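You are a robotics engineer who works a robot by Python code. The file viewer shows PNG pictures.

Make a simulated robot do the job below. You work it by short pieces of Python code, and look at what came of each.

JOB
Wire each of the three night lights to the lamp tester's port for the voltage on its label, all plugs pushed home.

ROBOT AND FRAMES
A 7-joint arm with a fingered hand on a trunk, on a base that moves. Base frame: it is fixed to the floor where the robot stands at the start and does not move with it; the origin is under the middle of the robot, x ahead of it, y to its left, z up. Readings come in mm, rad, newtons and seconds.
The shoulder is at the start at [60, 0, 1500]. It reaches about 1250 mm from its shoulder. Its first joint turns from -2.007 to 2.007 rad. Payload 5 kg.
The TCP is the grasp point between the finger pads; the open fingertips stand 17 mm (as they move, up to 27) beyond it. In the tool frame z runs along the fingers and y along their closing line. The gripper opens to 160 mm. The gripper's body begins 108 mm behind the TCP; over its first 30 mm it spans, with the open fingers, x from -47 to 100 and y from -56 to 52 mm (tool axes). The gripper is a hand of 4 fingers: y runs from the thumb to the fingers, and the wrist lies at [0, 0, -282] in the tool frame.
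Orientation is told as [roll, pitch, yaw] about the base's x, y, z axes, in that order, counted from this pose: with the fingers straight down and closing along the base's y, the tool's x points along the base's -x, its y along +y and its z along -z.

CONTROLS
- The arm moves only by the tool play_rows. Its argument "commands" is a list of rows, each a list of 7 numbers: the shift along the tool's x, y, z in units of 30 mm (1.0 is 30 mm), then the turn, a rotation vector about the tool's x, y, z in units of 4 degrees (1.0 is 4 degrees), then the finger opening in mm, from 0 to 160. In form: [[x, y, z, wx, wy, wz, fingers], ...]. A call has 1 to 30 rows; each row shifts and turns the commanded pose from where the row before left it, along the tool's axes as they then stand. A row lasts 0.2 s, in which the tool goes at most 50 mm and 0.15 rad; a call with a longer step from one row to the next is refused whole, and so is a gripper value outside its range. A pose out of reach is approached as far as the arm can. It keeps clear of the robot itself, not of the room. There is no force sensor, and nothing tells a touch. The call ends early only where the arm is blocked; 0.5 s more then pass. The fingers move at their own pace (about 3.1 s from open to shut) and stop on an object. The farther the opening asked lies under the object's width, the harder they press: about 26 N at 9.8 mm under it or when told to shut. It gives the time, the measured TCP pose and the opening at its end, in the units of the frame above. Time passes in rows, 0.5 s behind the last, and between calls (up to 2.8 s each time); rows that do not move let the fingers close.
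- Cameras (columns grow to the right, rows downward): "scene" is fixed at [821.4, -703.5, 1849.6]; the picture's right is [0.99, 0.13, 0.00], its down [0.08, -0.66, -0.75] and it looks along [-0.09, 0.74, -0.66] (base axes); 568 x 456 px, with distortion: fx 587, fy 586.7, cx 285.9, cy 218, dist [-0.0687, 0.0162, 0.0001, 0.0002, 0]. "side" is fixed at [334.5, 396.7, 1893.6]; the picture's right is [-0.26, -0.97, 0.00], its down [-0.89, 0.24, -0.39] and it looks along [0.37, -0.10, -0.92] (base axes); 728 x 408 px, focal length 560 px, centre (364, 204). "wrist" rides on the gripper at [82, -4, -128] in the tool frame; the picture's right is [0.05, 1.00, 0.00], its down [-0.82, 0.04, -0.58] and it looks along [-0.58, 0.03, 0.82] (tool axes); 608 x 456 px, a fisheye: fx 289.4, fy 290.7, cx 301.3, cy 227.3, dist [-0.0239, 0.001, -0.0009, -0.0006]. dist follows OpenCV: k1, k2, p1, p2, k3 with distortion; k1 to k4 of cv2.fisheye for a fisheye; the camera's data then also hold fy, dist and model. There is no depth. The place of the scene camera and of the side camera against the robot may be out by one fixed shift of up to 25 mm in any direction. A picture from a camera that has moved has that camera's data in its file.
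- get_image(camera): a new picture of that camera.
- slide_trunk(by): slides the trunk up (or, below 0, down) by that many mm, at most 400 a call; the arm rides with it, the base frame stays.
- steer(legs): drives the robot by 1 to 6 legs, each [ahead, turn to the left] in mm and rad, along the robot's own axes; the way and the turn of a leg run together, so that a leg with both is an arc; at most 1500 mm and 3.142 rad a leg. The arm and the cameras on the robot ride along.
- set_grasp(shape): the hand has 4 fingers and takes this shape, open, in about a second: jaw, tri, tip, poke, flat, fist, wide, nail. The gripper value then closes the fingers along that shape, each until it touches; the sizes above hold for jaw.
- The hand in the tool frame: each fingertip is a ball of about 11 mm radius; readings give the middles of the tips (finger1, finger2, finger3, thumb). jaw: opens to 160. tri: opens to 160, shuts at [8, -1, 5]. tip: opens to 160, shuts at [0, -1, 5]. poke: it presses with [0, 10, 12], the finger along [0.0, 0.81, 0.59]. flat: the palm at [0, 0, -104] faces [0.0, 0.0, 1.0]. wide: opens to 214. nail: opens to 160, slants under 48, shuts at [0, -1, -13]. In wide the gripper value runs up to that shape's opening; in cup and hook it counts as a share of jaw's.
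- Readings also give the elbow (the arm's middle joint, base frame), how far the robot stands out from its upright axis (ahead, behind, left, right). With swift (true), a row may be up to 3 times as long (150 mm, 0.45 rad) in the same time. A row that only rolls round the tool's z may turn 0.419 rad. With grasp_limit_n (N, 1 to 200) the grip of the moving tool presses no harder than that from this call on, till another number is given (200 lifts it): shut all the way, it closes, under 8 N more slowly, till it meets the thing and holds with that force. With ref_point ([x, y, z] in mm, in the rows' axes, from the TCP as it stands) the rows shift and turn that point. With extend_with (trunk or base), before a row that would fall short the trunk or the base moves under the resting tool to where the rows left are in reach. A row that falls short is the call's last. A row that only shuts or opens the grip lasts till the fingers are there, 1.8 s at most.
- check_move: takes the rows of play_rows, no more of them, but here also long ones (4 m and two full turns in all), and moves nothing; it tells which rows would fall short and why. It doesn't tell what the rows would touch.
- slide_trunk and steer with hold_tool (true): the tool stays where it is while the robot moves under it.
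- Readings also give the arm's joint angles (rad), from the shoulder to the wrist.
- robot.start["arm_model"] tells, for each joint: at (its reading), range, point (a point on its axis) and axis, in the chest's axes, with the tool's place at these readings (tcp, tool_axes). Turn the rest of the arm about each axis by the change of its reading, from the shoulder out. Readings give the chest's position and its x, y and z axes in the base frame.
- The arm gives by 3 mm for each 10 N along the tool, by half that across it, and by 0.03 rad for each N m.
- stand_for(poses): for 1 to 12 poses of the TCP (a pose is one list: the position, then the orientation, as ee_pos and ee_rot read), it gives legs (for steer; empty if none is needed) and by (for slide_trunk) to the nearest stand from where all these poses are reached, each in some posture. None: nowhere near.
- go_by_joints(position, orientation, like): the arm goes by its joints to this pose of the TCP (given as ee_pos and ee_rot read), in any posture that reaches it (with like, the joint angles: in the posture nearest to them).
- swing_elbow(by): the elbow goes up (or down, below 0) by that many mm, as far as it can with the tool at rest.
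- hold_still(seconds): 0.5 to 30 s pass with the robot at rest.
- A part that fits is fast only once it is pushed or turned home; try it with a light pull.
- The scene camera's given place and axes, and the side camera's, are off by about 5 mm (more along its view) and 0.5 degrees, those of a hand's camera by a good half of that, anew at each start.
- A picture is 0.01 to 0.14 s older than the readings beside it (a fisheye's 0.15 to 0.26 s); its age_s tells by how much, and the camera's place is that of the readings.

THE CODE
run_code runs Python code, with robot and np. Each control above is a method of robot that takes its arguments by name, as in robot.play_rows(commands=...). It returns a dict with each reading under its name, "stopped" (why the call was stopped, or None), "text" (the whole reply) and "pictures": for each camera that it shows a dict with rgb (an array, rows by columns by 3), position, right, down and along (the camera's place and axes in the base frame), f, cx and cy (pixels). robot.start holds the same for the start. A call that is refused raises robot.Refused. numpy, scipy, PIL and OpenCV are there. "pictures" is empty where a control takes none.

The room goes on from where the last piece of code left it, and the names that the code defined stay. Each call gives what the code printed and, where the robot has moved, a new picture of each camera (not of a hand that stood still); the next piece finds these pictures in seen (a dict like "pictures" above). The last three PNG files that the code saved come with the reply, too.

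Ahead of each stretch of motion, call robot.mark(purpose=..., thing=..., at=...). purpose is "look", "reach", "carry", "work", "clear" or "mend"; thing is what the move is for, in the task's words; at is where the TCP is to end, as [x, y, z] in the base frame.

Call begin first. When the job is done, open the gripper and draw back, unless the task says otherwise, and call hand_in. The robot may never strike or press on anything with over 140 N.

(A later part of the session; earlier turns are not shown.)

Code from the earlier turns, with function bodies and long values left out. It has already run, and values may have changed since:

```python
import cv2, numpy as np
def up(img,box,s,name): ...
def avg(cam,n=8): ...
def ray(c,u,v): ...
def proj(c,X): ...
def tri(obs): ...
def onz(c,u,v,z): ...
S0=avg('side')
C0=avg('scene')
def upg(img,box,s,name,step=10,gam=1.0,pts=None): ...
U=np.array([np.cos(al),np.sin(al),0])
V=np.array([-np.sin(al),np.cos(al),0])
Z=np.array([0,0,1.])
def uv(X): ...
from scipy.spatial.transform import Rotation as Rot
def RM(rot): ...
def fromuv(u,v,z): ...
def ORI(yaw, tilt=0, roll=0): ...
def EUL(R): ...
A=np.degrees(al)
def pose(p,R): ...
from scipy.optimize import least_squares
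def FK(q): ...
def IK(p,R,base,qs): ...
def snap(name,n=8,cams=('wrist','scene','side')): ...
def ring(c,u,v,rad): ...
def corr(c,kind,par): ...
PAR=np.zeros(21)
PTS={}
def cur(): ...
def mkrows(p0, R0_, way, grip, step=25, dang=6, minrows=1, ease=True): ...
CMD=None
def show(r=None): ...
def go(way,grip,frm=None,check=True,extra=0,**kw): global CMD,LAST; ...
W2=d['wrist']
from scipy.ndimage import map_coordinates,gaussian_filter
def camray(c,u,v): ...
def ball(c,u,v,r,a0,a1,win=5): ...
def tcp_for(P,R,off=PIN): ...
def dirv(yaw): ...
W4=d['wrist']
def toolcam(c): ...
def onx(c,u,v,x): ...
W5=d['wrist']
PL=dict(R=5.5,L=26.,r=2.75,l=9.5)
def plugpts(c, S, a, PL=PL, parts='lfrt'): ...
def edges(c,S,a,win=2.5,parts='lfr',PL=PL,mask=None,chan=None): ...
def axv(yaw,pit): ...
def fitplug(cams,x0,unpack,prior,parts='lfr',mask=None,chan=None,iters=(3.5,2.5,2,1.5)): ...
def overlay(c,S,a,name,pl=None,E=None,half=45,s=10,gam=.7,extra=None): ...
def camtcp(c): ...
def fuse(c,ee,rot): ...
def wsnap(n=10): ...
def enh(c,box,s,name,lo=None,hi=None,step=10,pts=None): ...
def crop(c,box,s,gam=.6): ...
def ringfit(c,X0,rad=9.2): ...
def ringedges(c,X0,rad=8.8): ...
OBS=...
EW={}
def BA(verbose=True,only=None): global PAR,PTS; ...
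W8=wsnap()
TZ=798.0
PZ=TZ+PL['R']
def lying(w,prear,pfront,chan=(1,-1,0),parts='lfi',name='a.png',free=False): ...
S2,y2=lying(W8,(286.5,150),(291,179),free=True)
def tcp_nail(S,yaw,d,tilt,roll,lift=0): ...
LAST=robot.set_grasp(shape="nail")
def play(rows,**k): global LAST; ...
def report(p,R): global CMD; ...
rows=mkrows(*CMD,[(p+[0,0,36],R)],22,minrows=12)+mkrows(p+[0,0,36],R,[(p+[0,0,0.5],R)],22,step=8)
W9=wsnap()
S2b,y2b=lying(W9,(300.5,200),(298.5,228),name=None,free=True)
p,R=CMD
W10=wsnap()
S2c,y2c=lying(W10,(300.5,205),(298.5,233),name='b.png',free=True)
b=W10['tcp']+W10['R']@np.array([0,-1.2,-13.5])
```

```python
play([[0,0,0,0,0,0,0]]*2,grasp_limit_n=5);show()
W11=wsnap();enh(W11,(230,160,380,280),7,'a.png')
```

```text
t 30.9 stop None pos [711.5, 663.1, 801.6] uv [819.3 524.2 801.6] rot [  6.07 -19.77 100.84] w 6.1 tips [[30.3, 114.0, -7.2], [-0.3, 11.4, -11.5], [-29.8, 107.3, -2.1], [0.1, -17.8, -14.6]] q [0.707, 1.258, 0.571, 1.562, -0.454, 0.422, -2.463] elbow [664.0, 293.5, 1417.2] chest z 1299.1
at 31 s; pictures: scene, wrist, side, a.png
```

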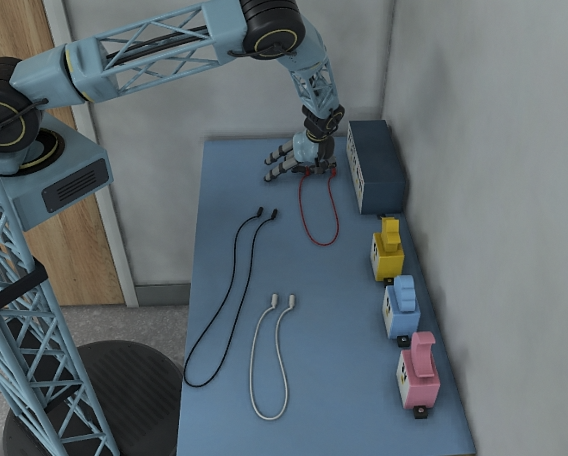

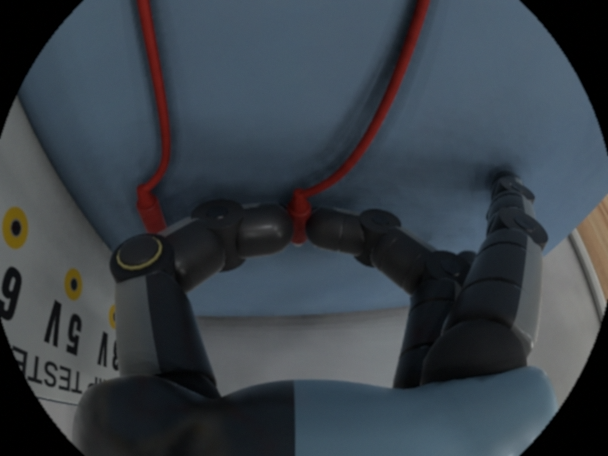

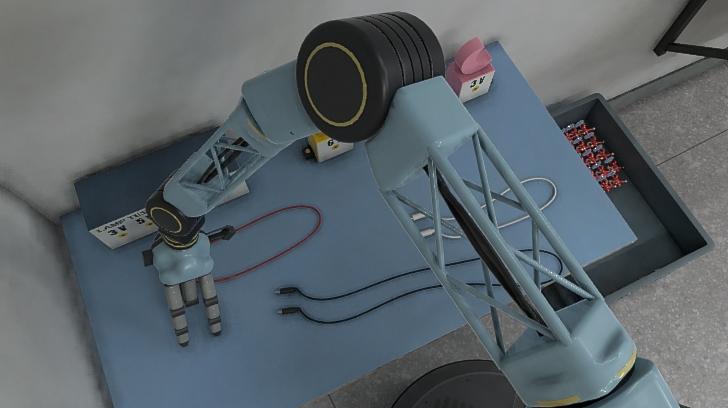

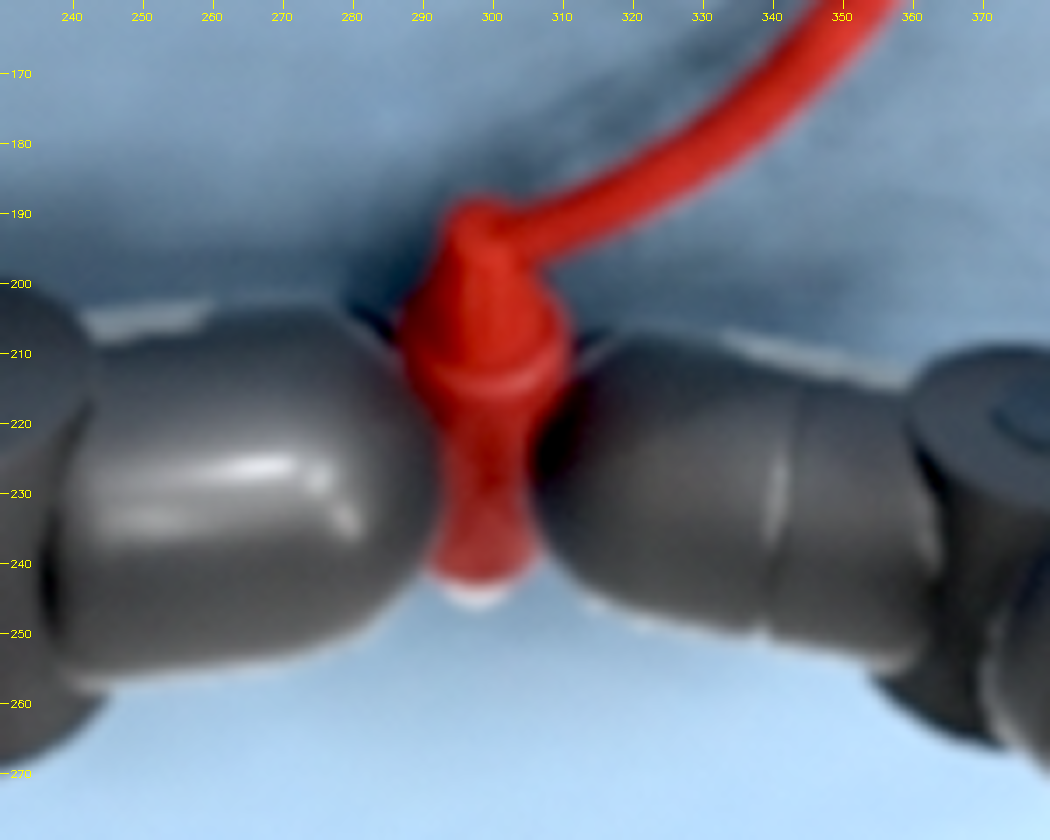

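```python
robot.mark(purpose="carry",thing="plug of the red cable to the 6 V night light",at=[893,292,840])
p,R=CMD
go([(p+np.array([0,0,40.]),R)],0,step=8,check=False,ease=False)
W12=wsnap();enh(W12,(230,160,380,280),7,'a.png')
```

```text
5 rows; err [ 0.8 -0.2  1.1] [ 0.01 -0.17 -0.16]
t 32.4 stop None pos [712.1, 661.9, 841.0] uv [819.6 522.9 841. ] rot [  5.67 -19.88 100.9 ] w 4.2 tips [[29.9, 110.3, -3.9], [-0.3, 11.4, -11.5], [-29.7, 109.5, -3.1], [0.2, -17.3, -13.9]] q [0.726, 1.194, 0.593, 1.606, -0.447, 0.442, -2.449] elbow [658.1, 282.0, 1450.9] chest z 1299.0
at 32 s; pictures: scene, wrist, side, a.png
```

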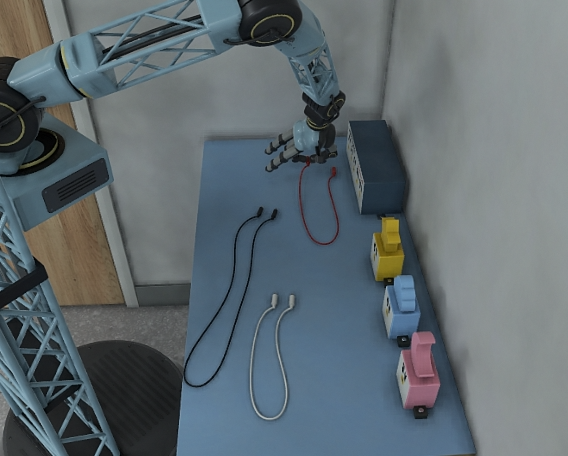

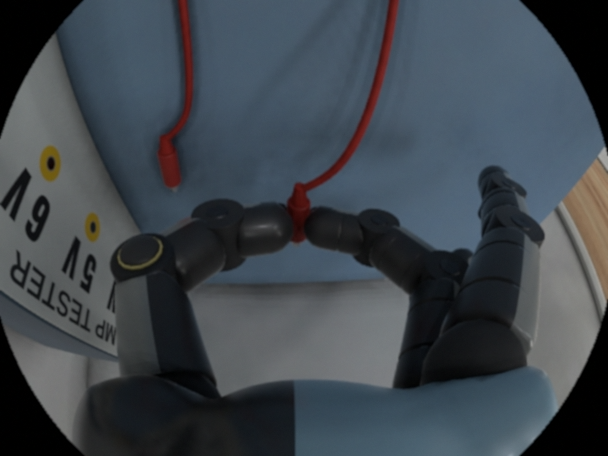

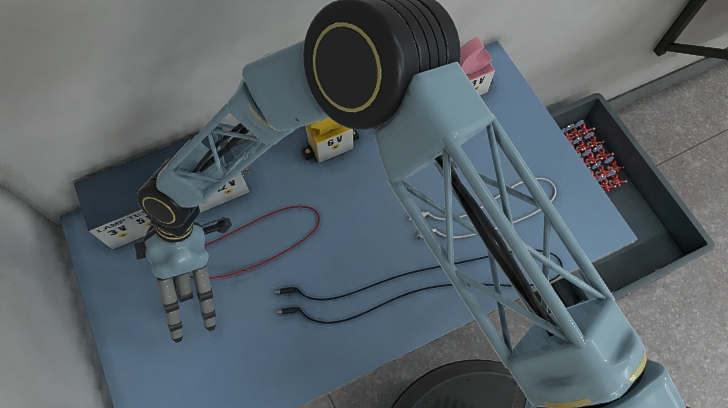

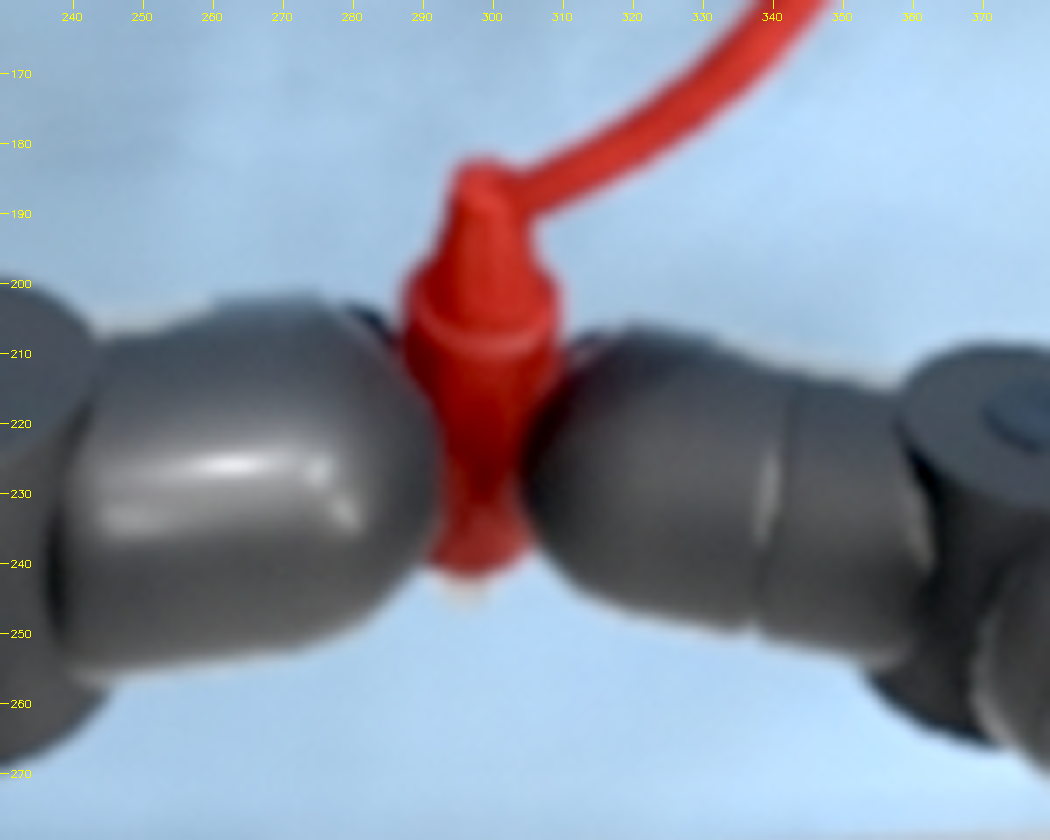

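```python
PL.update(Lr=10.,r1=4.3,r2=3.0,l=9.0)
def plugpts(c,S,a,PL=PL,parts='lfrt'):
    o=np.array(c['position']);w=o-S;wp=w-(w@a)*a;D=np.linalg.norm(wp);e1=wp/D;e2=np.cross(a,e1)
    R,L,r,l=PL['R'],PL['L'],PL['r'],PL['l'];P=[];T=[];G=[]
    ph=np.arccos(min(R/D,1))
    def add(s,rad,an,tan,g):
        P.append(S+s*a+rad*(np.cos(an)*e1+np.sin(an)*e2));T.append(a if tan=='a' else -np.sin(an)*e1+np.cos(an)*e2);G.append(g)
    if 'l' in parts:
        for s in np.linspace(-L+2,-2,9): add(s,R,ph,'a','l');add(s,R,-ph,'a','l')
    if 'k' in parts:
        for s in (-L+1,-L+2.5): add(s,R,ph,'a','k');add(s,R,-ph,'a','k')
    if 'f' in parts:
        for an in np.radians(np.arange(-50,51,12.5)): add(0,R,an,'c','f')
    if 'g' in parts:
        for an in np.radians(np.arange(-36,37,9)): add(0,R,an,'c','f')
    if 'r' in parts:
        for an in np.radians([-120,-108,108,120]): add(-L,R-.2,an,'c','r')
    if 'i' in parts:
        for an in np.radians([-30,-15,0,15,30]): add(-L,R,an,'c','i')
    if 't' in parts:
        for an in np.radians([-25,0,25]): add(l,r,an,'c','t')
    if 'e' in parts:
        for an in np.radians([-150,-165,180,165,150]): add(-L-PL['Lr'],PL['r2'],an,'c','e')
    if 'c' in parts:
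        for q in (.45,.6):
            for sg in (1,-1): add(-L-PL['Lr']*q,PL['r1']+(PL['r2']-PL['r1'])*q,sg*np.radians(100),'a','c')
    return np.array(P),np.array(T),np.array(G)
def overlay(c,S,a,name,pl=None,half=45,s=10,gam=.7,extra=None,parts='lfritec'):
    pl=pl or PL
    p=proj(c,plugpts(c,S,a,pl,parts)[0]);m=p.mean(0).astype(int)
    if extra is not None:p=np.vstack([p,extra])
    upg(c['rgb'],(max(m[0]-half,0),max(m[1]-half,0),m[0]+half,m[1]+half),s,name,gam=gam,pts=p)
# calibrate relief on lying views with size fixed and range free
for nm,w,S,y in [('W2',W2,[749,681.5,804],95.4),('W4',W4,[749,682.7,804],95.4),('W5',W5,[749.6,682.9,804],95.4),('W8',W8,S2,y2),('W9',W9,S2b,y2b),('W10',W10,S2c,y2c)]:
    c=corr(w,'wrist',PAR)
    un=lambda x:(x[:3],axv(x[3],0),dict(PL,L=x[4],Lr=x[5],r1=x[6]))
    x,sd,ED,rms=fitplug([c],list(S)+[y,26.6,10,4.3],un,lambda x:[],parts='lfiec',chan=(1,-1,0));print(nm,x.round(2),sd.round(2),round(rms,2))
overlay(c,*un(x)[:2],'a.png',un(x)[2])
```

```text
W2 [748.5  682.29 801.63  95.15  26.59   9.64   4.04] [0.19 1.28 2.19 0.33 0.37 0.28 0.28] 0.59
W4 [749.11 682.86 803.85  95.05  26.86   8.7    4.04] [0.17 1.52 1.19 0.27 0.35 0.27 0.25] 0.39
W5 [749.72 683.51 803.57  94.82  27.31   8.26   4.08] [0.17 1.5  0.94 0.26 0.37 0.29 0.25] 0.61
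W8 [708.94 679.53 803.77 102.55  26.57   9.3    4.13] [0.26 1.52 1.42 0.29 0.35 0.26 0.27] 0.32
W9 [708.03 677.01 803.14 102.68  27.25   8.01   4.1 ] [0.38 1.18 0.78 0.24 0.35 0.26 0.25] 0.7
W10 [709.49 677.22 805.59 102.55  27.36   7.8    4.09] [0.35 1.11 0.7  0.22 0.32 0.25 0.21] 0.49
at 32 s; pictures: a.png
```

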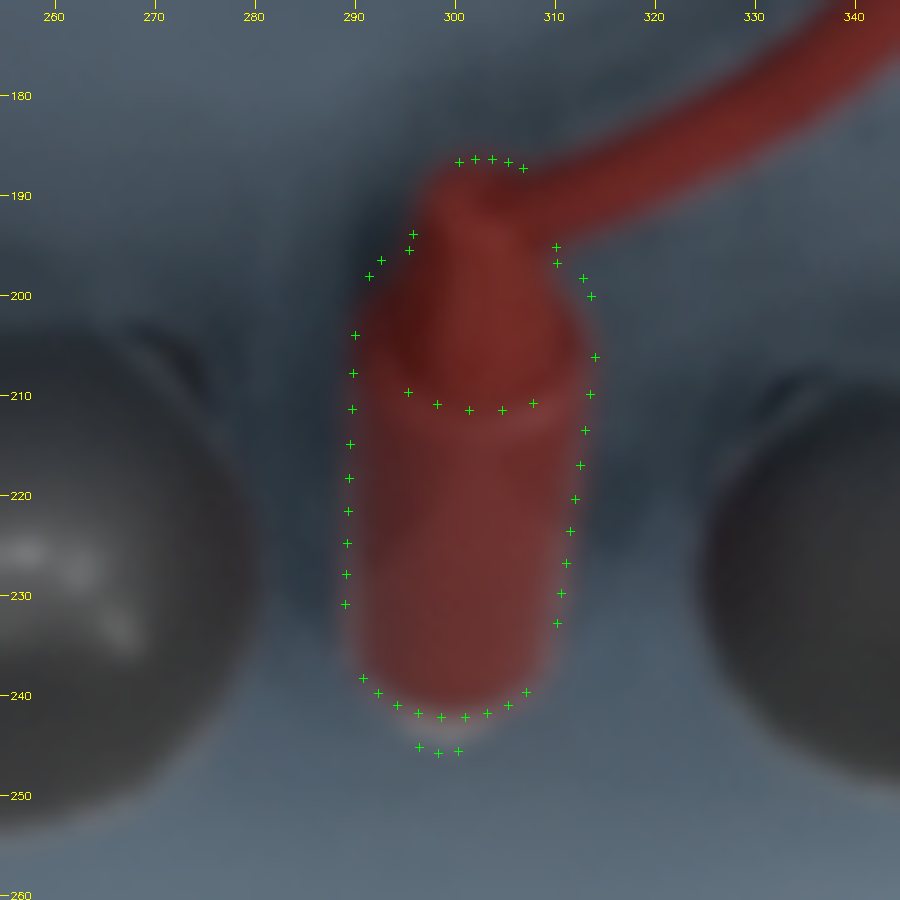

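```python
PL.update(Rf=5.5,Ri=4.8,r2=2.3,Lr=10.5,L=26.3,r1=4.6,l=8.5,rt=2.5)
def plugpts(c,S,a,PL=PL,parts='lfrt'):
    o=np.array(c['position']);w=o-S;wp=w-(w@a)*a;D=np.linalg.norm(wp);e1=wp/D;e2=np.cross(a,e1)
    R,L,l=PL['R'],PL['L'],PL['l'];P=[];T=[];G=[]
    ph=np.arccos(min(R/D,1))
    def add(s,rad,an,tan,g):
        P.append(S+s*a+rad*(np.cos(an)*e1+np.sin(an)*e2));T.append(a if tan=='a' else -np.sin(an)*e1+np.cos(an)*e2);G.append(g)
    if 'l' in parts:
        for s in np.linspace(-L+2,-2,9): add(s,R,ph,'a','l');add(s,R,-ph,'a','l')
    if 'k' in parts:
        for s in (-L+1,-L+2.5): add(s,R,ph,'a','k');add(s,R,-ph,'a','k')
    if 'f' in parts or 'g' in parts:
        for an in np.radians(np.arange(-50,51,12.5) if 'f' in parts else np.arange(-40,41,10)): add(0,PL['Rf']+(R-PL['Rf'])*np.sin(an)**2*.7,an,'c','f')
    if 'i' in parts:
        for an in np.radians([-30,-15,0,15,30]): add(-L,PL['Ri'],an,'c','i')
    if 't' in parts:
        for an in np.radians([-25,0,25]): add(l,PL['rt'],an,'c','t')
    if 'e' in parts:
        for an in np.radians([-160,-170,180,170,160]): add(-L-PL['Lr'],PL['r2'],an,'c','e')
    if 'c' in parts:
        for q in (.35,.5):
            for sg in (1,-1): add(-L-PL['Lr']*q,PL['r1']+(PL['r2']-PL['r1'])*q,sg*np.radians(105),'a','c')
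    return np.array(P),np.array(T),np.array(G)
VW=[(W2,[749,681.5,804],95.2),(W4,[749,682.7,804],95.1),(W5,[749.6,682.9,804],95),(W8,S2,102.6),(W9,[708.03,677.01,803.14],102.6),(W10,[709.49,677.22,805.59],102.6)]
keys=['L','Rf','Ri','Lr','r2','r1'];x=np.r_[[PL[k] for k in keys],np.concatenate([np.r_[S,y] for w,S,y in VW])];cs=[corr(w,'wrist',PAR) for w,S,y in VW]
def unp(x,i): return x[6+4*i:9+4*i],axv(x[9+4*i],0),dict(PL,**dict(zip(keys,x[:6])))
for win in(3,2,1.5):
    ED=[edges(c,*unp(x,i)[:2],win,'lfiec',unp(x,i)[2],None,(1,-1,0)) for i,c in enumerate(cs)]
    def f(x):
        r=[((proj(c,plugpts(c,*unp(x,i),'lfiec')[0])-E)*n).sum(1)[ok]/.3 for i,(c,(E,n,ok,G)) in enumerate(zip(cs,ED))]
        return np.r_[np.concatenate(r),(x[8::4]-PZ)/.8,(x[1]-5.6)/.2]
    s=least_squares(f,x,loss='soft_l1');x=s.x
print(dict(zip(keys,x[:6].round(2))),x[6:].reshape(-1,4).round(1),np.sqrt(np.mean(s.fun**2)));PL.update(dict(zip(keys,x[:6])))
def toolview(w):
    q=toolcam(w);return q
def held(w,x0=None,chan=(1,-1,0),parts='kgiec',name='a.png',tips=None,it=(4,3,2,1.5),**k):
    # plug pose in tool frame: shoulder S, in-hand tilt th (deg, tip away from palm), yaw ps
    c=toolview(w);tips=np.array(tips if tips is not None else w['tips'],float)
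    ax=lambda th,ps:np.array([-np.cos(np.radians(th))*np.cos(np.radians(ps)),np.sin(np.radians(ps)),np.sin(np.radians(th))*np.cos(np.radians(ps))])
    un=lambda x:(x[:3],ax(x[3],x[4]),PL)
    def pr(x):
        S,a,_=un(x);return [(np.linalg.norm(np.cross(tips[1]-S,a))+np.linalg.norm(np.cross(tips[3]-S,a))-(10.4+12.2+2*PL['R']-.6))/.9]
    x,sd,ED,rms=fitplug([c],x0,un,pr,parts=parts,chan=chan,iters=it,**k);S,a,_=un(x);bm=(tips[1]+tips[3])/2
    print('held',x.round(2),'sd',sd.round(2),'rms',round(rms,2),'d',round((S-bm)@a,1),'t',np.linalg.norm(np.cross(bm-S,a)).round(1),'tip',(S+a*PL['l']).round(1),'n',ED[0][2].sum())
    if name: overlay(c,S,a,name,half=40,s=9,parts=parts+'t')
    return x,S,a
def wsnap(n=10):
    w=avg('wrist',n);fuse(w,LAST['ee_pos'],LAST['ee_rot']);w['tips']=LAST['fingertips'];return w
W11['tips']=[[30.3,114,-7.2],[-0.3,11.4,-11.5],[-29.8,107.3,-2.1],[0.1,-17.8,-14.6]];W12['tips']=LAST['fingertips']
S,a=W10['R'].T@(np.array(x[-4:-1])-W10['tcp']),W10['R'].T@dirv(102.6);print(S,a)
H11=held(W11,np.r_[S+[0,-1,0],20,0],name='a.png');H12=held(W12,H11[0]+[0,0,0,-4,0],name='b.png')
```

```text
{'L': np.float64(25.66), 'Rf': np.float64(5.6), 'Ri': np.float64(4.42), 'Lr': np.float64(10.45), 'r2': np.float64(2.74), 'r1': np.float64(4.53)} [[748.6 681.4 803.4  95.3]
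 [749.1 683.3 803.8  95.1]
 [749.7 683.4 803.9  95. ]
 [708.9 679.5 804.1 102.6]
 [707.9 677.5 803.1 102.9]
 [709.1 678.3 805.2 102.8]] 0.5365724686759225
[-13.93803676   0.24845091   1.14114095] [-0.93957112 -0.00596416  0.34230183]
held [-8.62 -0.93 -6.47 24.74  0.92] sd [1.6  0.21 1.92 1.13 0.42] rms 1.97 d 10.5 t 3.2 tip [-16.3  -0.8  -2.9] n 26
held [-13.4   -1.41   0.08  16.03   0.08] sd [0.82 0.23 0.97 0.83 0.51] rms 2.09 d 16.4 t 8.7 tip [-21.6  -1.4   2.4] n 26
at 32 s; pictures: a.png, b.png
```

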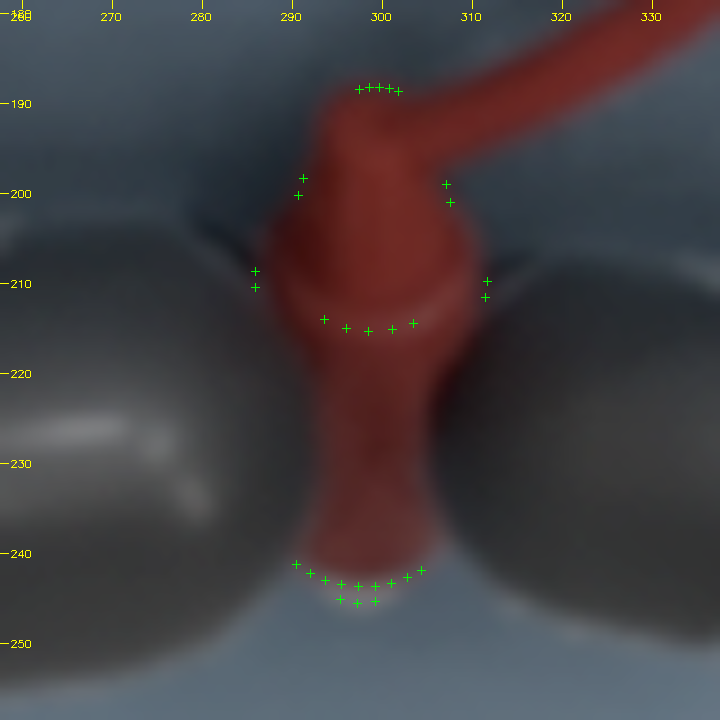

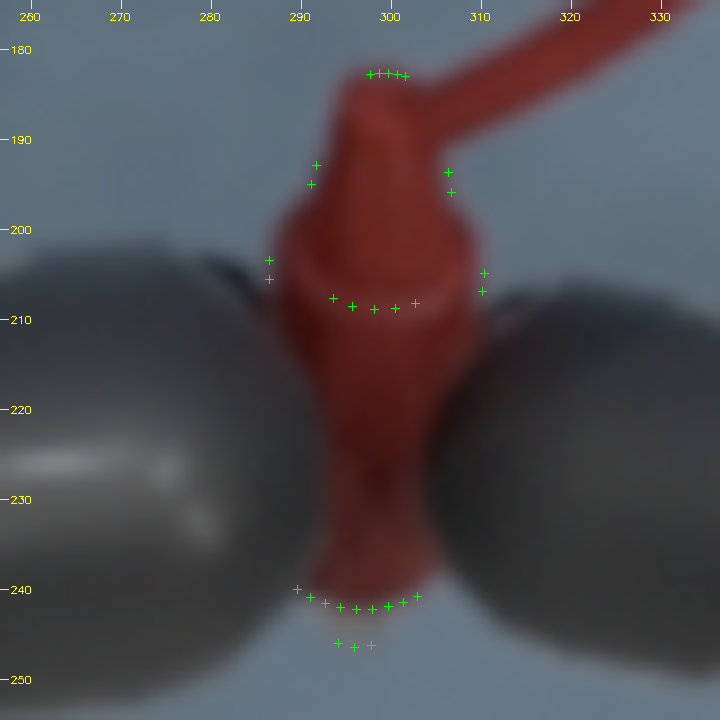

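```python
def t_from_gap(g):
    ts=np.linspace(0,15,300);f=np.sqrt(16.3**2-(ts-1.3)**2)+np.sqrt(18.1**2-(ts+1.3)**2)-22.6-.5
    return float(np.interp(-g,-f,ts))
def held(w,x0,gap=None,chan=(1,-1,0),parts='kgiec',name='a.png',tips=None,it=(4,3,2,1.5),**k):
    c=toolview(w);tips=np.array(tips if tips is not None else w['tips'],float);bm=(tips[1]+tips[3])/2
    t0=t_from_gap(gap)
    ax=lambda th,ps:np.array([-np.cos(np.radians(th))*np.cos(np.radians(ps)),np.sin(np.radians(ps)),np.sin(np.radians(th))*np.cos(np.radians(ps))])
    un=lambda x:(x[:3],ax(x[3],x[4]),PL)
    def pr(x):
        S,a,_=un(x);dn=np.array([a[2],0,-a[0]]);return [((S-bm)@dn-t0)/.05]
    x,sd,ED,rms=fitplug([c],x0,un,pr,parts=parts,chan=chan,iters=it,**k);S,a,_=un(x)
    print('held',x.round(2),'sd',sd.round(2),'rms',round(rms,2),'d',round((S-bm)@a,1),'t',round(t0,1),'tip',(S+a*PL['l']).round(1),'n',ED[0][2].sum())
    if name: overlay(c,S,a,name,half=40,s=9,parts=parts+'t')
    return x,S,a
def gapof(w,row=228):
    f=gaussian_filter(w['flt'],(2,.3,0));print(np.arange(286,312));print((f[row,286:312,0]-f[row,286:312,1]).round().astype(int))
H11=held(W11,np.r_[-13.9,-1,1,20,0],6.1,name='a.png');H12=held(W12,H11[0]+[0,0,0,-4,0],5.5,name='b.png')
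```

```text
held [-15.68  -0.75   1.99  19.3    0.94] sd [0.09 0.2  0.1  0.24 0.45] rms 0.55 d 19.7 t 9.0 tip [-23.7  -0.6   4.8] n 27
held [-14.12  -1.42   0.89  14.91  -0.09] sd [0.09 0.22 0.1  0.29 0.49] rms 0.91 d 17.1 t 9.5 tip [-22.3  -1.4   3.1] n 22
at 32 s; pictures: a.png, b.png
```

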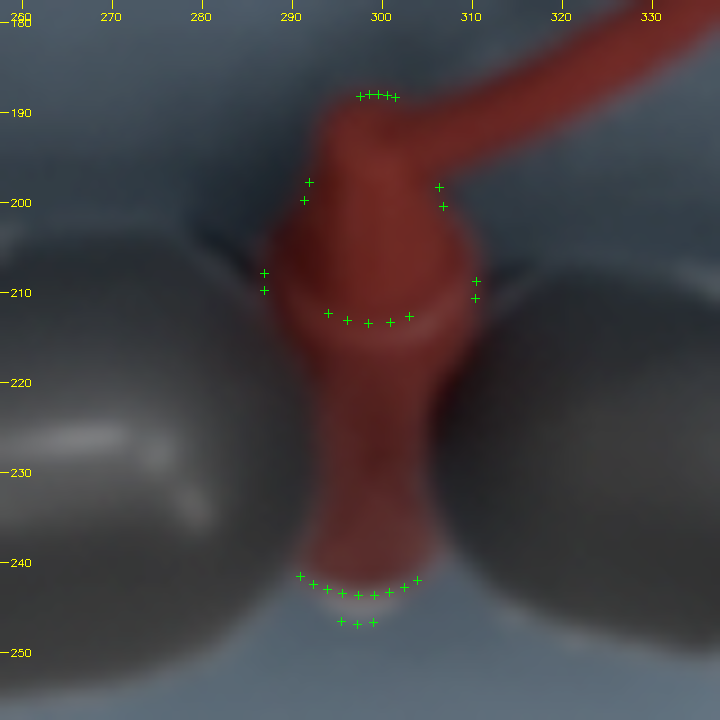

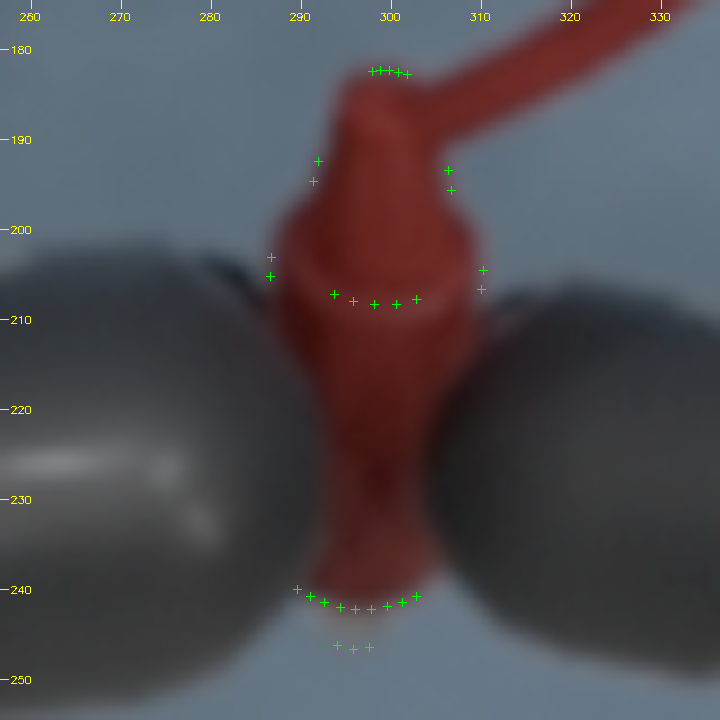

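```python
Sc=corr(S0,'side',PAR);Cc=corr(C0,'scene',PAR)
def onu(c,u_,v_,uu):
    o,d=ray(c,u_,v_);return o+d*(uu-o@U)/(d@U)
print('L6 box',uv(onu(Sc,317.0,142.6,951.4)),uv(onu(Sc,352.6,129,951.4)),uv(onu(Sc,319,162,951.4)),uv(onu(Sc,353,148,951.4)))
print('L9 box',uv(onu(Sc,390.8,111.6,951.4)),uv(onu(Sc,425.4,98.6,951.4)))
print('L3 box',uv(onu(Sc,462,83,951.4)),uv(onu(Sc,494.4,70.4,951.4)))
for n,s,c in [('star top front',(329.4,107),(381.2,216.8)),('star top back',(324.6,99.2),(393.4,216.8)),('star right tip front',(349.4,111),(386.4,233)),('moon tip front',(484,46.8),(416,333)),('moon tip back',(477,36.8),(433,332)),('moon low tip front',(492,59.4),(418,375.5)),('cloud top',(408,84),(396,276))]:
    X,e=tri([(Sc,*s),(Cc,*c)]);print(n,uv(X),e)
upg(C0['rgb'],(360,205,460,425),5,'a.png',gam=.7)
upg(S0['rgb'],(295,28,505,170),5,'b.png',gam=.7)
```

```text
L6 box [951.4 164.3 885.1] [951.4  84.7 881.3] [951.4 166.3 801.1] [951.4  85.  800.4]
L9 box [951.4  -2.8 888.2] [951.4 -84.6 883.6]
L3 box [ 951.4 -172.5  886. ] [ 951.4 -253.1  883.3]
star top front [957.7 125.5 973.3] [5.6, 5.6]
star top back [983.4 126.1 969.5] [2.6, 2.6]
star right tip front [957.5  89.9 950.3] [3.8, 3.8]
moon tip front [ 957.2 -207.2  981.3] [1.1, 1.1]
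moon tip back [ 987.1 -207.4  980.8] [2.9, 2.9]
moon low tip front [ 964.6 -248.8  907.9] [0.1, 0.1]
cloud top [957.3 -40.6 954.4] [0.5, 0.5]
at 32 s; pictures: a.png, b.png
```

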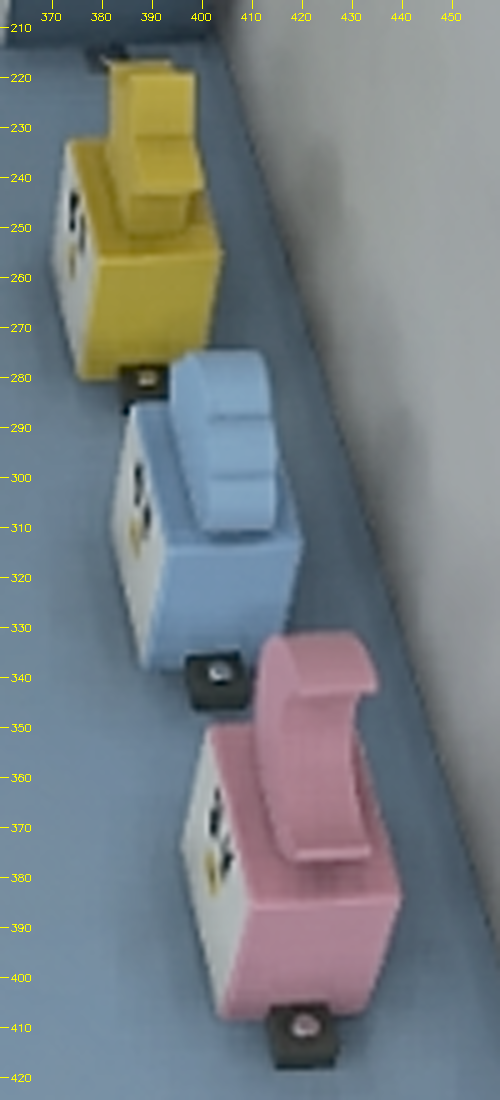

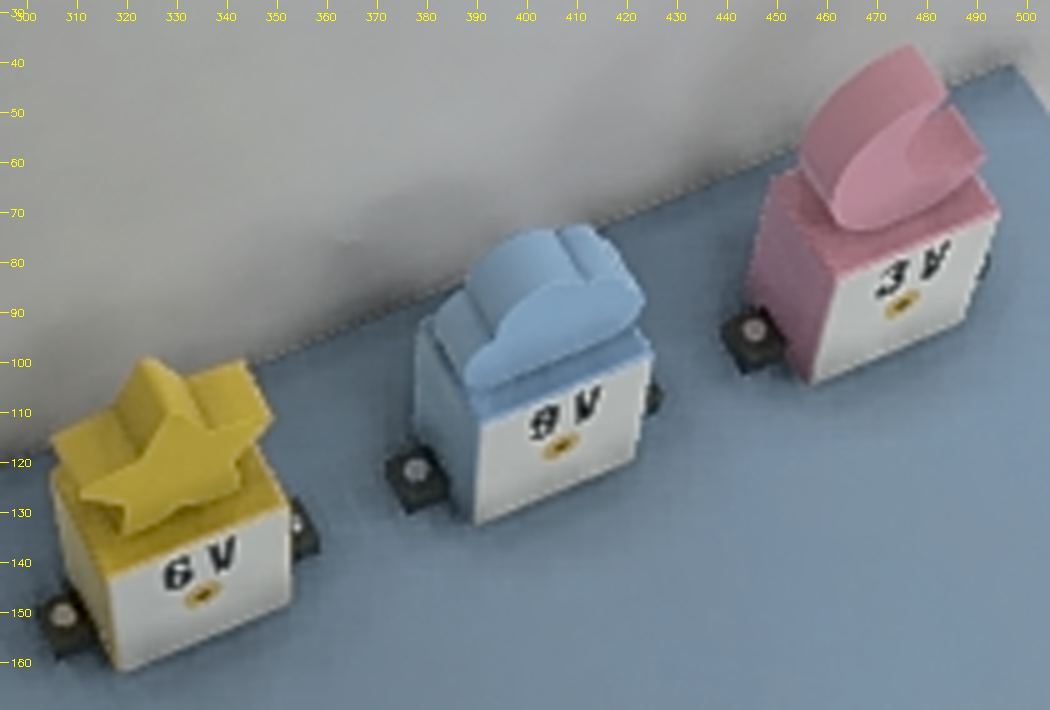

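```python
def Rins(a,roll,yaw=None,pit=0):
    # tool orientation that points in-hand axis a along the port axis, rolled about it
    yaw=A if yaw is None else yaw
    th=np.degrees(np.arctan2(a[2],-a[0]));R=ORI(yaw,th-pit,0);t=axv(yaw,pit);b=R@a
    v=np.cross(b,t);R=Rot.from_rotvec(v/max(np.linalg.norm(v),1e-9)*np.arcsin(np.linalg.norm(v))).as_matrix()@R
    return Rot.from_rotvec(t*np.radians(roll)).as_matrix()@R
def pre(P,S,a,roll,s):
    R=Rins(a,roll);return np.array(P)-s*U-R@S,R
x,S,a=H12
p,R=pre(PTS['L6'],S,a,5,8.5+22);print(p,uv(p),R@a,U)
way=[(fromuv(805,440,885),ORI(80,18,5)),(fromuv(810,230,890),ORI(28,16,5)),(fromuv(860,140,860),R),(p,R)]
rows=mkrows(*CMD,way,0,step=36,dang=7.5);print(len(rows),robot.check_move(commands=rows)['text'])
```

```text
[869.13872793 289.18397257 837.58106558] [907.  128.  837.6] [ 9.83660797e-01  1.80031763e-01 -1.42768187e-17] [0.9836608  0.18003176 0.        ]
17 every row is in reach
fingertips at the last pose, as now bent (base frame): [[819.0, 393.0, 843.0], [864.0, 299.0, 850.0], [877.0, 401.0, 857.0], [868.0, 271.0, 849.0]]
at 32 s; pictures: scene, wrist, side
```

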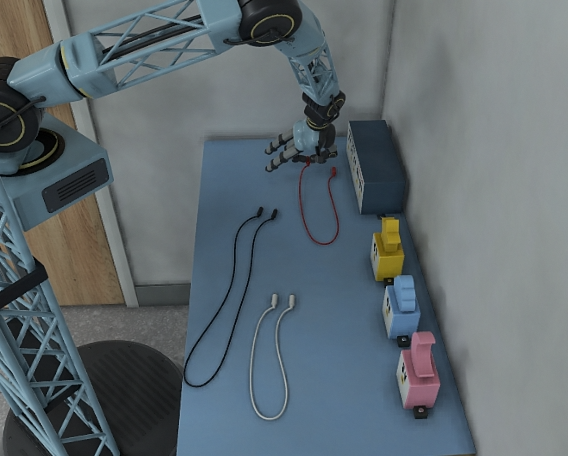

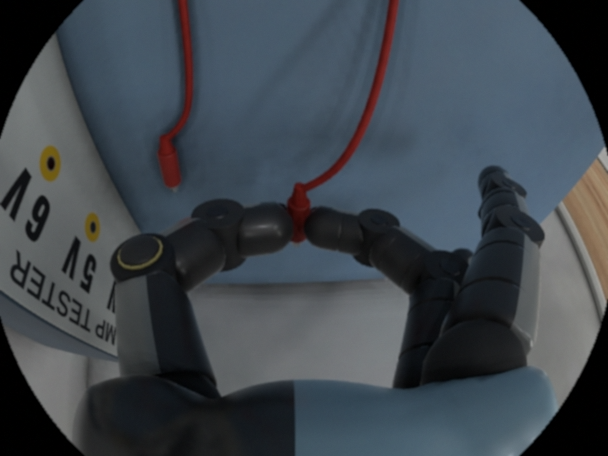

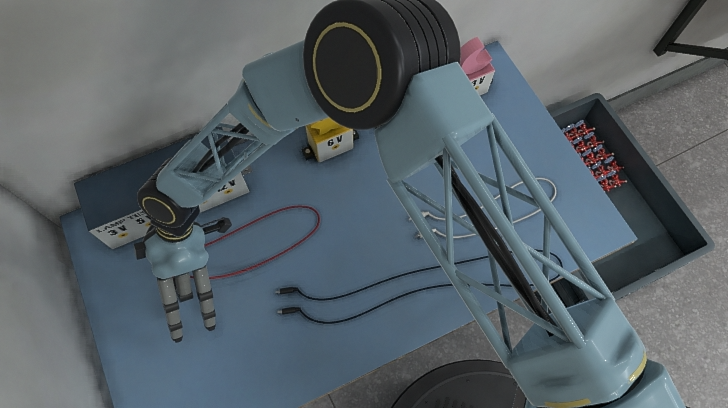

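```python
robot.mark(purpose="carry",thing="plug of the red cable to the 6 V night light",at=[float(v) for v in p.round()])
play(rows);report(p,R)
W13=wsnap();enh(W13,(230,160,380,320),6,'a.png')
H13=held(W13,H12[0],5.3,name='b.png')
```

```text
err [-1.  -0.9  1.2] [-0.05 -0.16  0.07]
t 36.4 stop None pos [868.1, 288.3, 838.8] uv [905.8 127.3 838.8] rot [  5.1  -15.01   9.22] w 3.1 tips [[29.9, 108.8, -3.1], [-0.4, 10.5, -10.9], [-29.7, 109.5, -3.1], [-0.1, -16.3, -14.6]] q [0.883, 0.988, 0.11, 1.881, 0.017, 0.017, -1.616] elbow [641.2, 185.7, 1540.5] chest z 1299.1
held [-13.63  -1.32   0.68  14.44  -1.07] sd [0.09 0.26 0.1  0.31 0.52] rms 0.99 d 16.3 t 9.7 tip [-21.9  -1.5   2.8] n 21
at 36 s; pictures: scene, wrist, side, a.png, b.png
```

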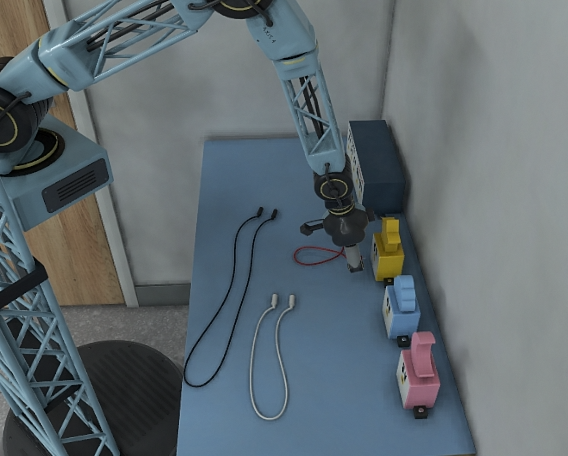

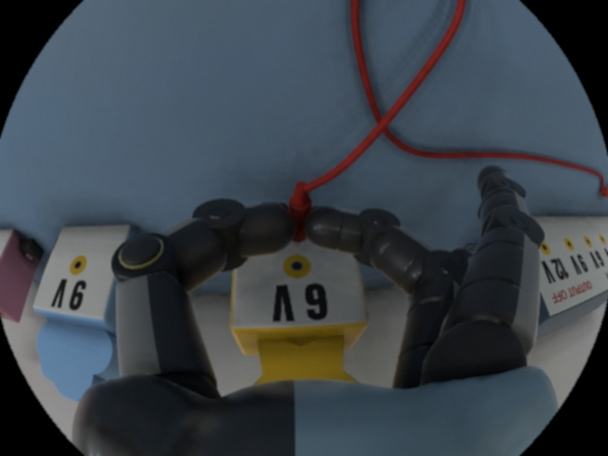

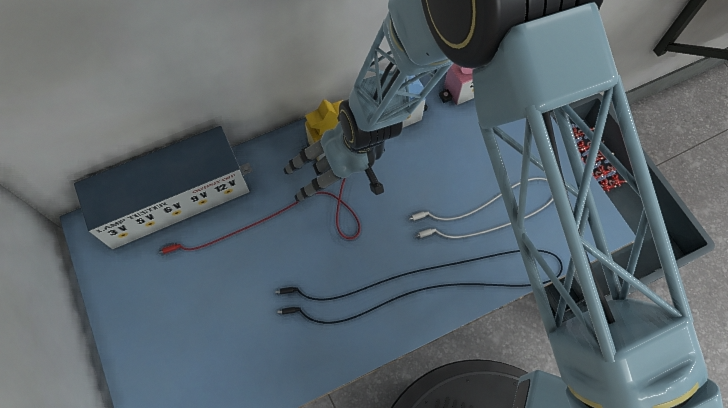

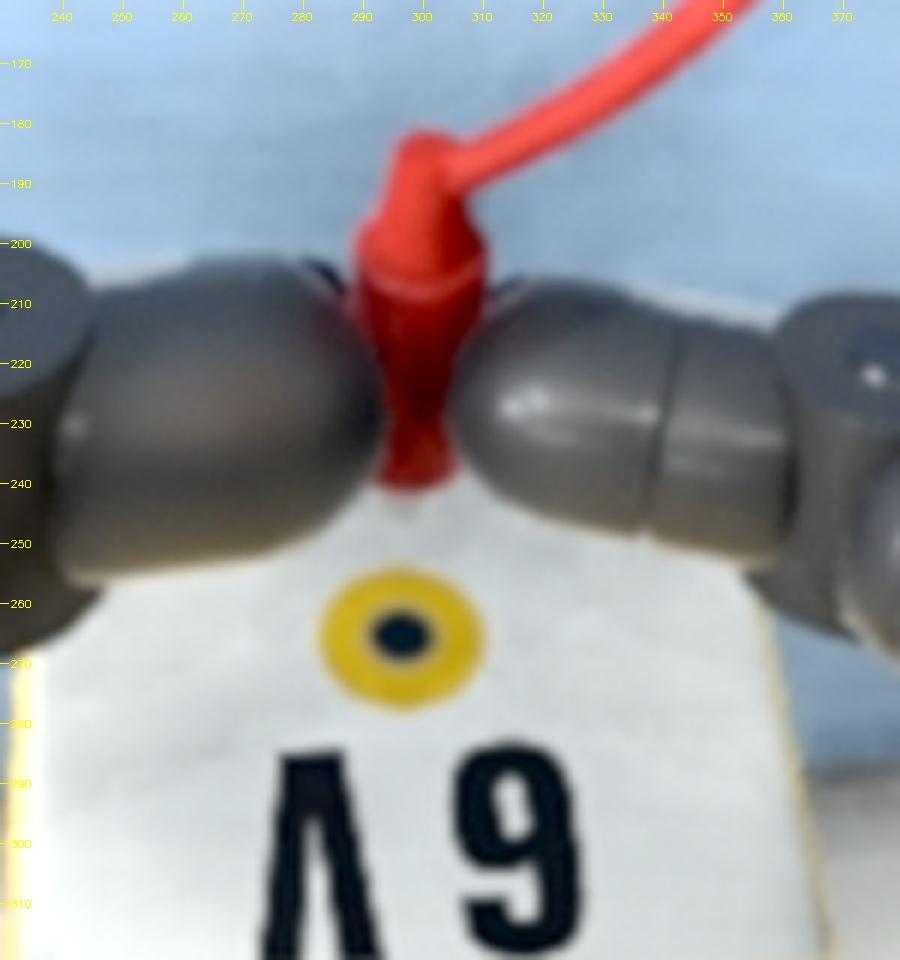

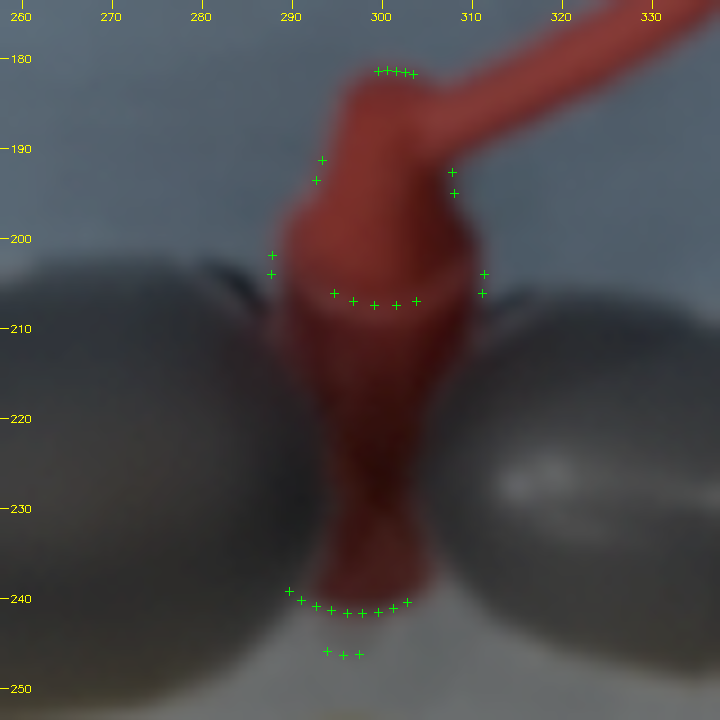

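```python
def addrings(w,ks,sig=.15):
    out={}
    for k in ks:
        p,x=ringedges(corr(w,'wrist',PAR),PTS[k]);OBS.append((k,w,'wrist',*p,sig));out[k]=p;print(k,p.round(2),x.round(2))
    return out
addrings(W8,['T6','T5','T9']);addrings(W9,['T6','T5']);addrings(W12,['T6','T5'])
pp=addrings(W13,['L6','L9']);addrings(W13,['T12'],.4)
BA(only=['L6','L9','T6','r2top'])
def fullcam(w): return corr(w,'wrist',PAR+np.r_[EW.get(id(w),np.zeros(6)),np.zeros(15)])
def port_in_tool(w,k):
    c=fullcam(w);t=toolcam(w);X=PTS[k]-c['position'];Y=np.array([X@c['right'],X@c['down'],X@c['along']])
    return t['position']+Y[0]*t['right']+Y[1]*t['down']+Y[2]*t['along']
H13=held(W13,H12[0],4.85,name=None)
def offs(w,k,H):
    x,S,a=H;d=w['R']@(port_in_tool(w,k)-(S+a*PL['l']));b=w['R']@a
    print('port - tip (u,v,z):',np.array([d@U,d@V,d[2]]).round(2),' plug yaw err',round(np.degrees(np.arcsin(b@V)),1),'pitch',round(np.degrees(np.arcsin(b[2])),1));return d
offs(W13,'L6',H13)
sc=avg('scene',4);Cc=corr(sc,'scene',PAR);x,S,a=H13
Sw=W13['tcp']+W13['R']@S;aw=W13['R']@a
upg(sc['rgb'],(335,225,395,285),14,'a.png',gam=.6,pts=proj(Cc,[Sw,Sw+aw*8.5,PTS['L6']]))
enh(W13,(275,228,320,283),16,'b.png')
```

```text
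T6 [ 68.94 177.89] [0.56 0.7  8.74]
T5 [111.2  230.22] [0.63 0.72 8.69]
T9 [ 23.13 106.77] [0.47 0.75 8.76]
T6 [ 16.77 217.29] [ 0.83 -2.48  8.92]
T5 [ 73.53 275.91] [ 1.55 -2.38  8.86]
T6 [ 50.06 163.05] [ 0.17 -0.26  8.86]
T5 [ 92.23 226.8 ] [ 0.94 -0.36  8.82]
L6 [296.43 265.81] [0.47 1.94 8.8 ]
L9 [ 77.58 264.63] [0.01 2.32 8.61]
T12 [543.39 246.22] [0.66 0.11 9.37]
par [ 0.52  0.   -2.45 -0.01 -0.13  0.01] sd [0.38 0.34 0.61 0.07 0.08 0.08] cost 42.6 79
L6 [912.  295.4 842. ] [950.3 126.4 842. ] [0.9 0.7 0.9]
L9 [942.7 127.8 842. ] [950.3 -44.  842. ] [1.  0.9 0.9]
T6 [848.3 638.9 841.8] [949.4 475.8 841.8] [0.5 0.7 0.6]
r2top [750.2 668.9 810.1] [858.4 522.9 810.1] [0.4 0.8 0.8]
[]
held [-13.9   -1.39   0.94  14.    -1.17] sd [0.09 0.25 0.1  0.31 0.51] rms 0.85 d 16.5 t 10.0 tip [-22.1  -1.6   3. ] n 21
port - tip (u,v,z): [22.68  1.06  1.44]  plug yaw err -1.1 pitch 0.9
at 36 s; pictures: a.png, b.png
```

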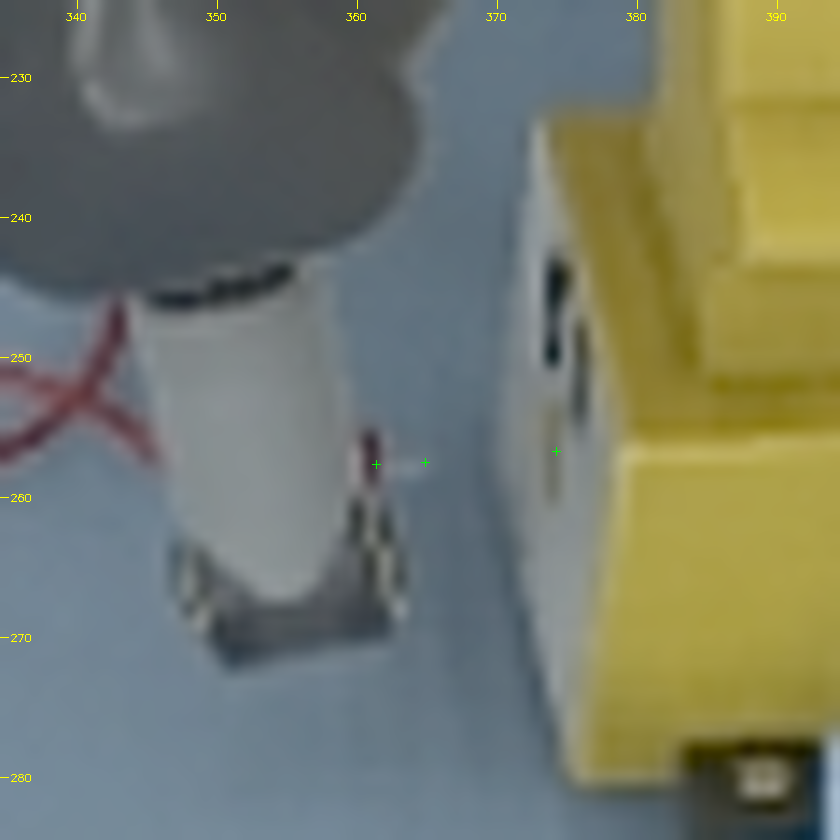

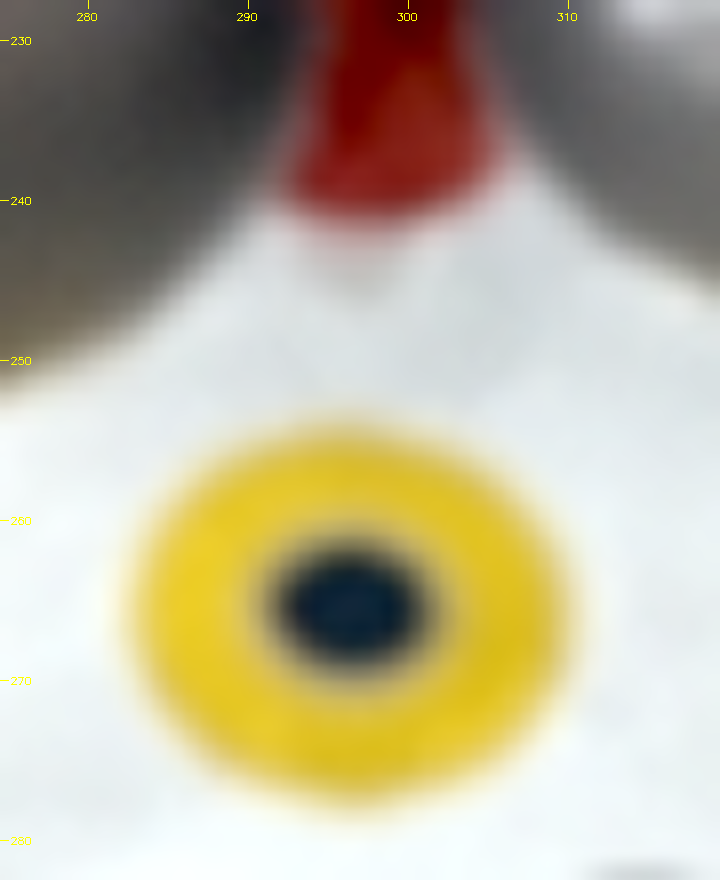

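```python
def adv(H,du,dv,dz,dyaw=0,dpit=0,droll=0):
    # new commanded pose: shift the plug's tip by (du,dv,dz), turn about the tip
    x,S,a=H;p,R=CMD;T=S+a*PL['l'];tip=p+R@T+du*U+dv*V+dz*Z
    Rn=Rot.from_rotvec(np.radians(dyaw*Z-dpit*V+droll*U)).as_matrix()@R
    return tip-Rn@T,Rn
robot.mark(purpose="work",thing="plug of the red cable into the 6 V night light",at=[898,294,840])
go([adv(H13,18.7,1.06,1.44,1.0,-0.6)],0,step=7,check=False)
def look(k,H0,gap,chan=(1,-1,0),ring=True,parts='kgiec'):
    w=wsnap(12);H=held(w,H0[0],gap,name=None,chan=chan,parts=parts)
    return w,H
W14,H14=look('L6',H13,4.85)
enh(W14,(265,215,330,280),14,'a.png')
sc=avg('scene',4);Cc=corr(sc,'scene',PAR);x,S,a=H14
Sw=W14['tcp']+W14['R']@S;aw=W14['R']@a
upg(sc['rgb'],(335,225,395,285),14,'b.png',gam=.6,pts=proj(Cc,[Sw,Sw+aw*8.5,PTS['L6']]))
addrings(W14,['L9']);addrings(W14,['T12'],.4);p,x=ringedges(corr(W14,'wrist',PAR),PTS['L6']);print(p,x)
```

```text
3 rows; err [-0.1  1.  -0.5] [-0.14  0.08 -0.2 ]
t 37.5 stop None pos [887.3, 294.2, 838.8] uv [925.8 129.7 838.8] rot [  5.04 -14.15   9.97] w 3.1 tips [[30.5, 109.7, -4.2], [-0.4, 10.5, -10.9], [-30.1, 111.1, -3.4], [-0.1, -16.3, -14.6]] q [0.88, 1.004, 0.112, 1.82, 0.007, 0.075, -1.616] elbow [644.2, 186.9, 1531.8] chest z 1299.1
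held [-13.78  -1.39   1.    14.3   -1.06] sd [0.1  0.27 0.1  0.32 0.55] rms 1.18 d 16.5 t 10.0 tip [-22.   -1.5   3.1] n 22
L9 [ 61.66 246.8 ] [2.05 0.14 8.55]
T12 [551.57 236.36] [0.22 0.67 8.49]
[293.37889069 247.0413885 ] [ 0.91538012 -0.07894766  8.96579658]
at 38 s; pictures: scene, wrist, side, a.png, b.png
```

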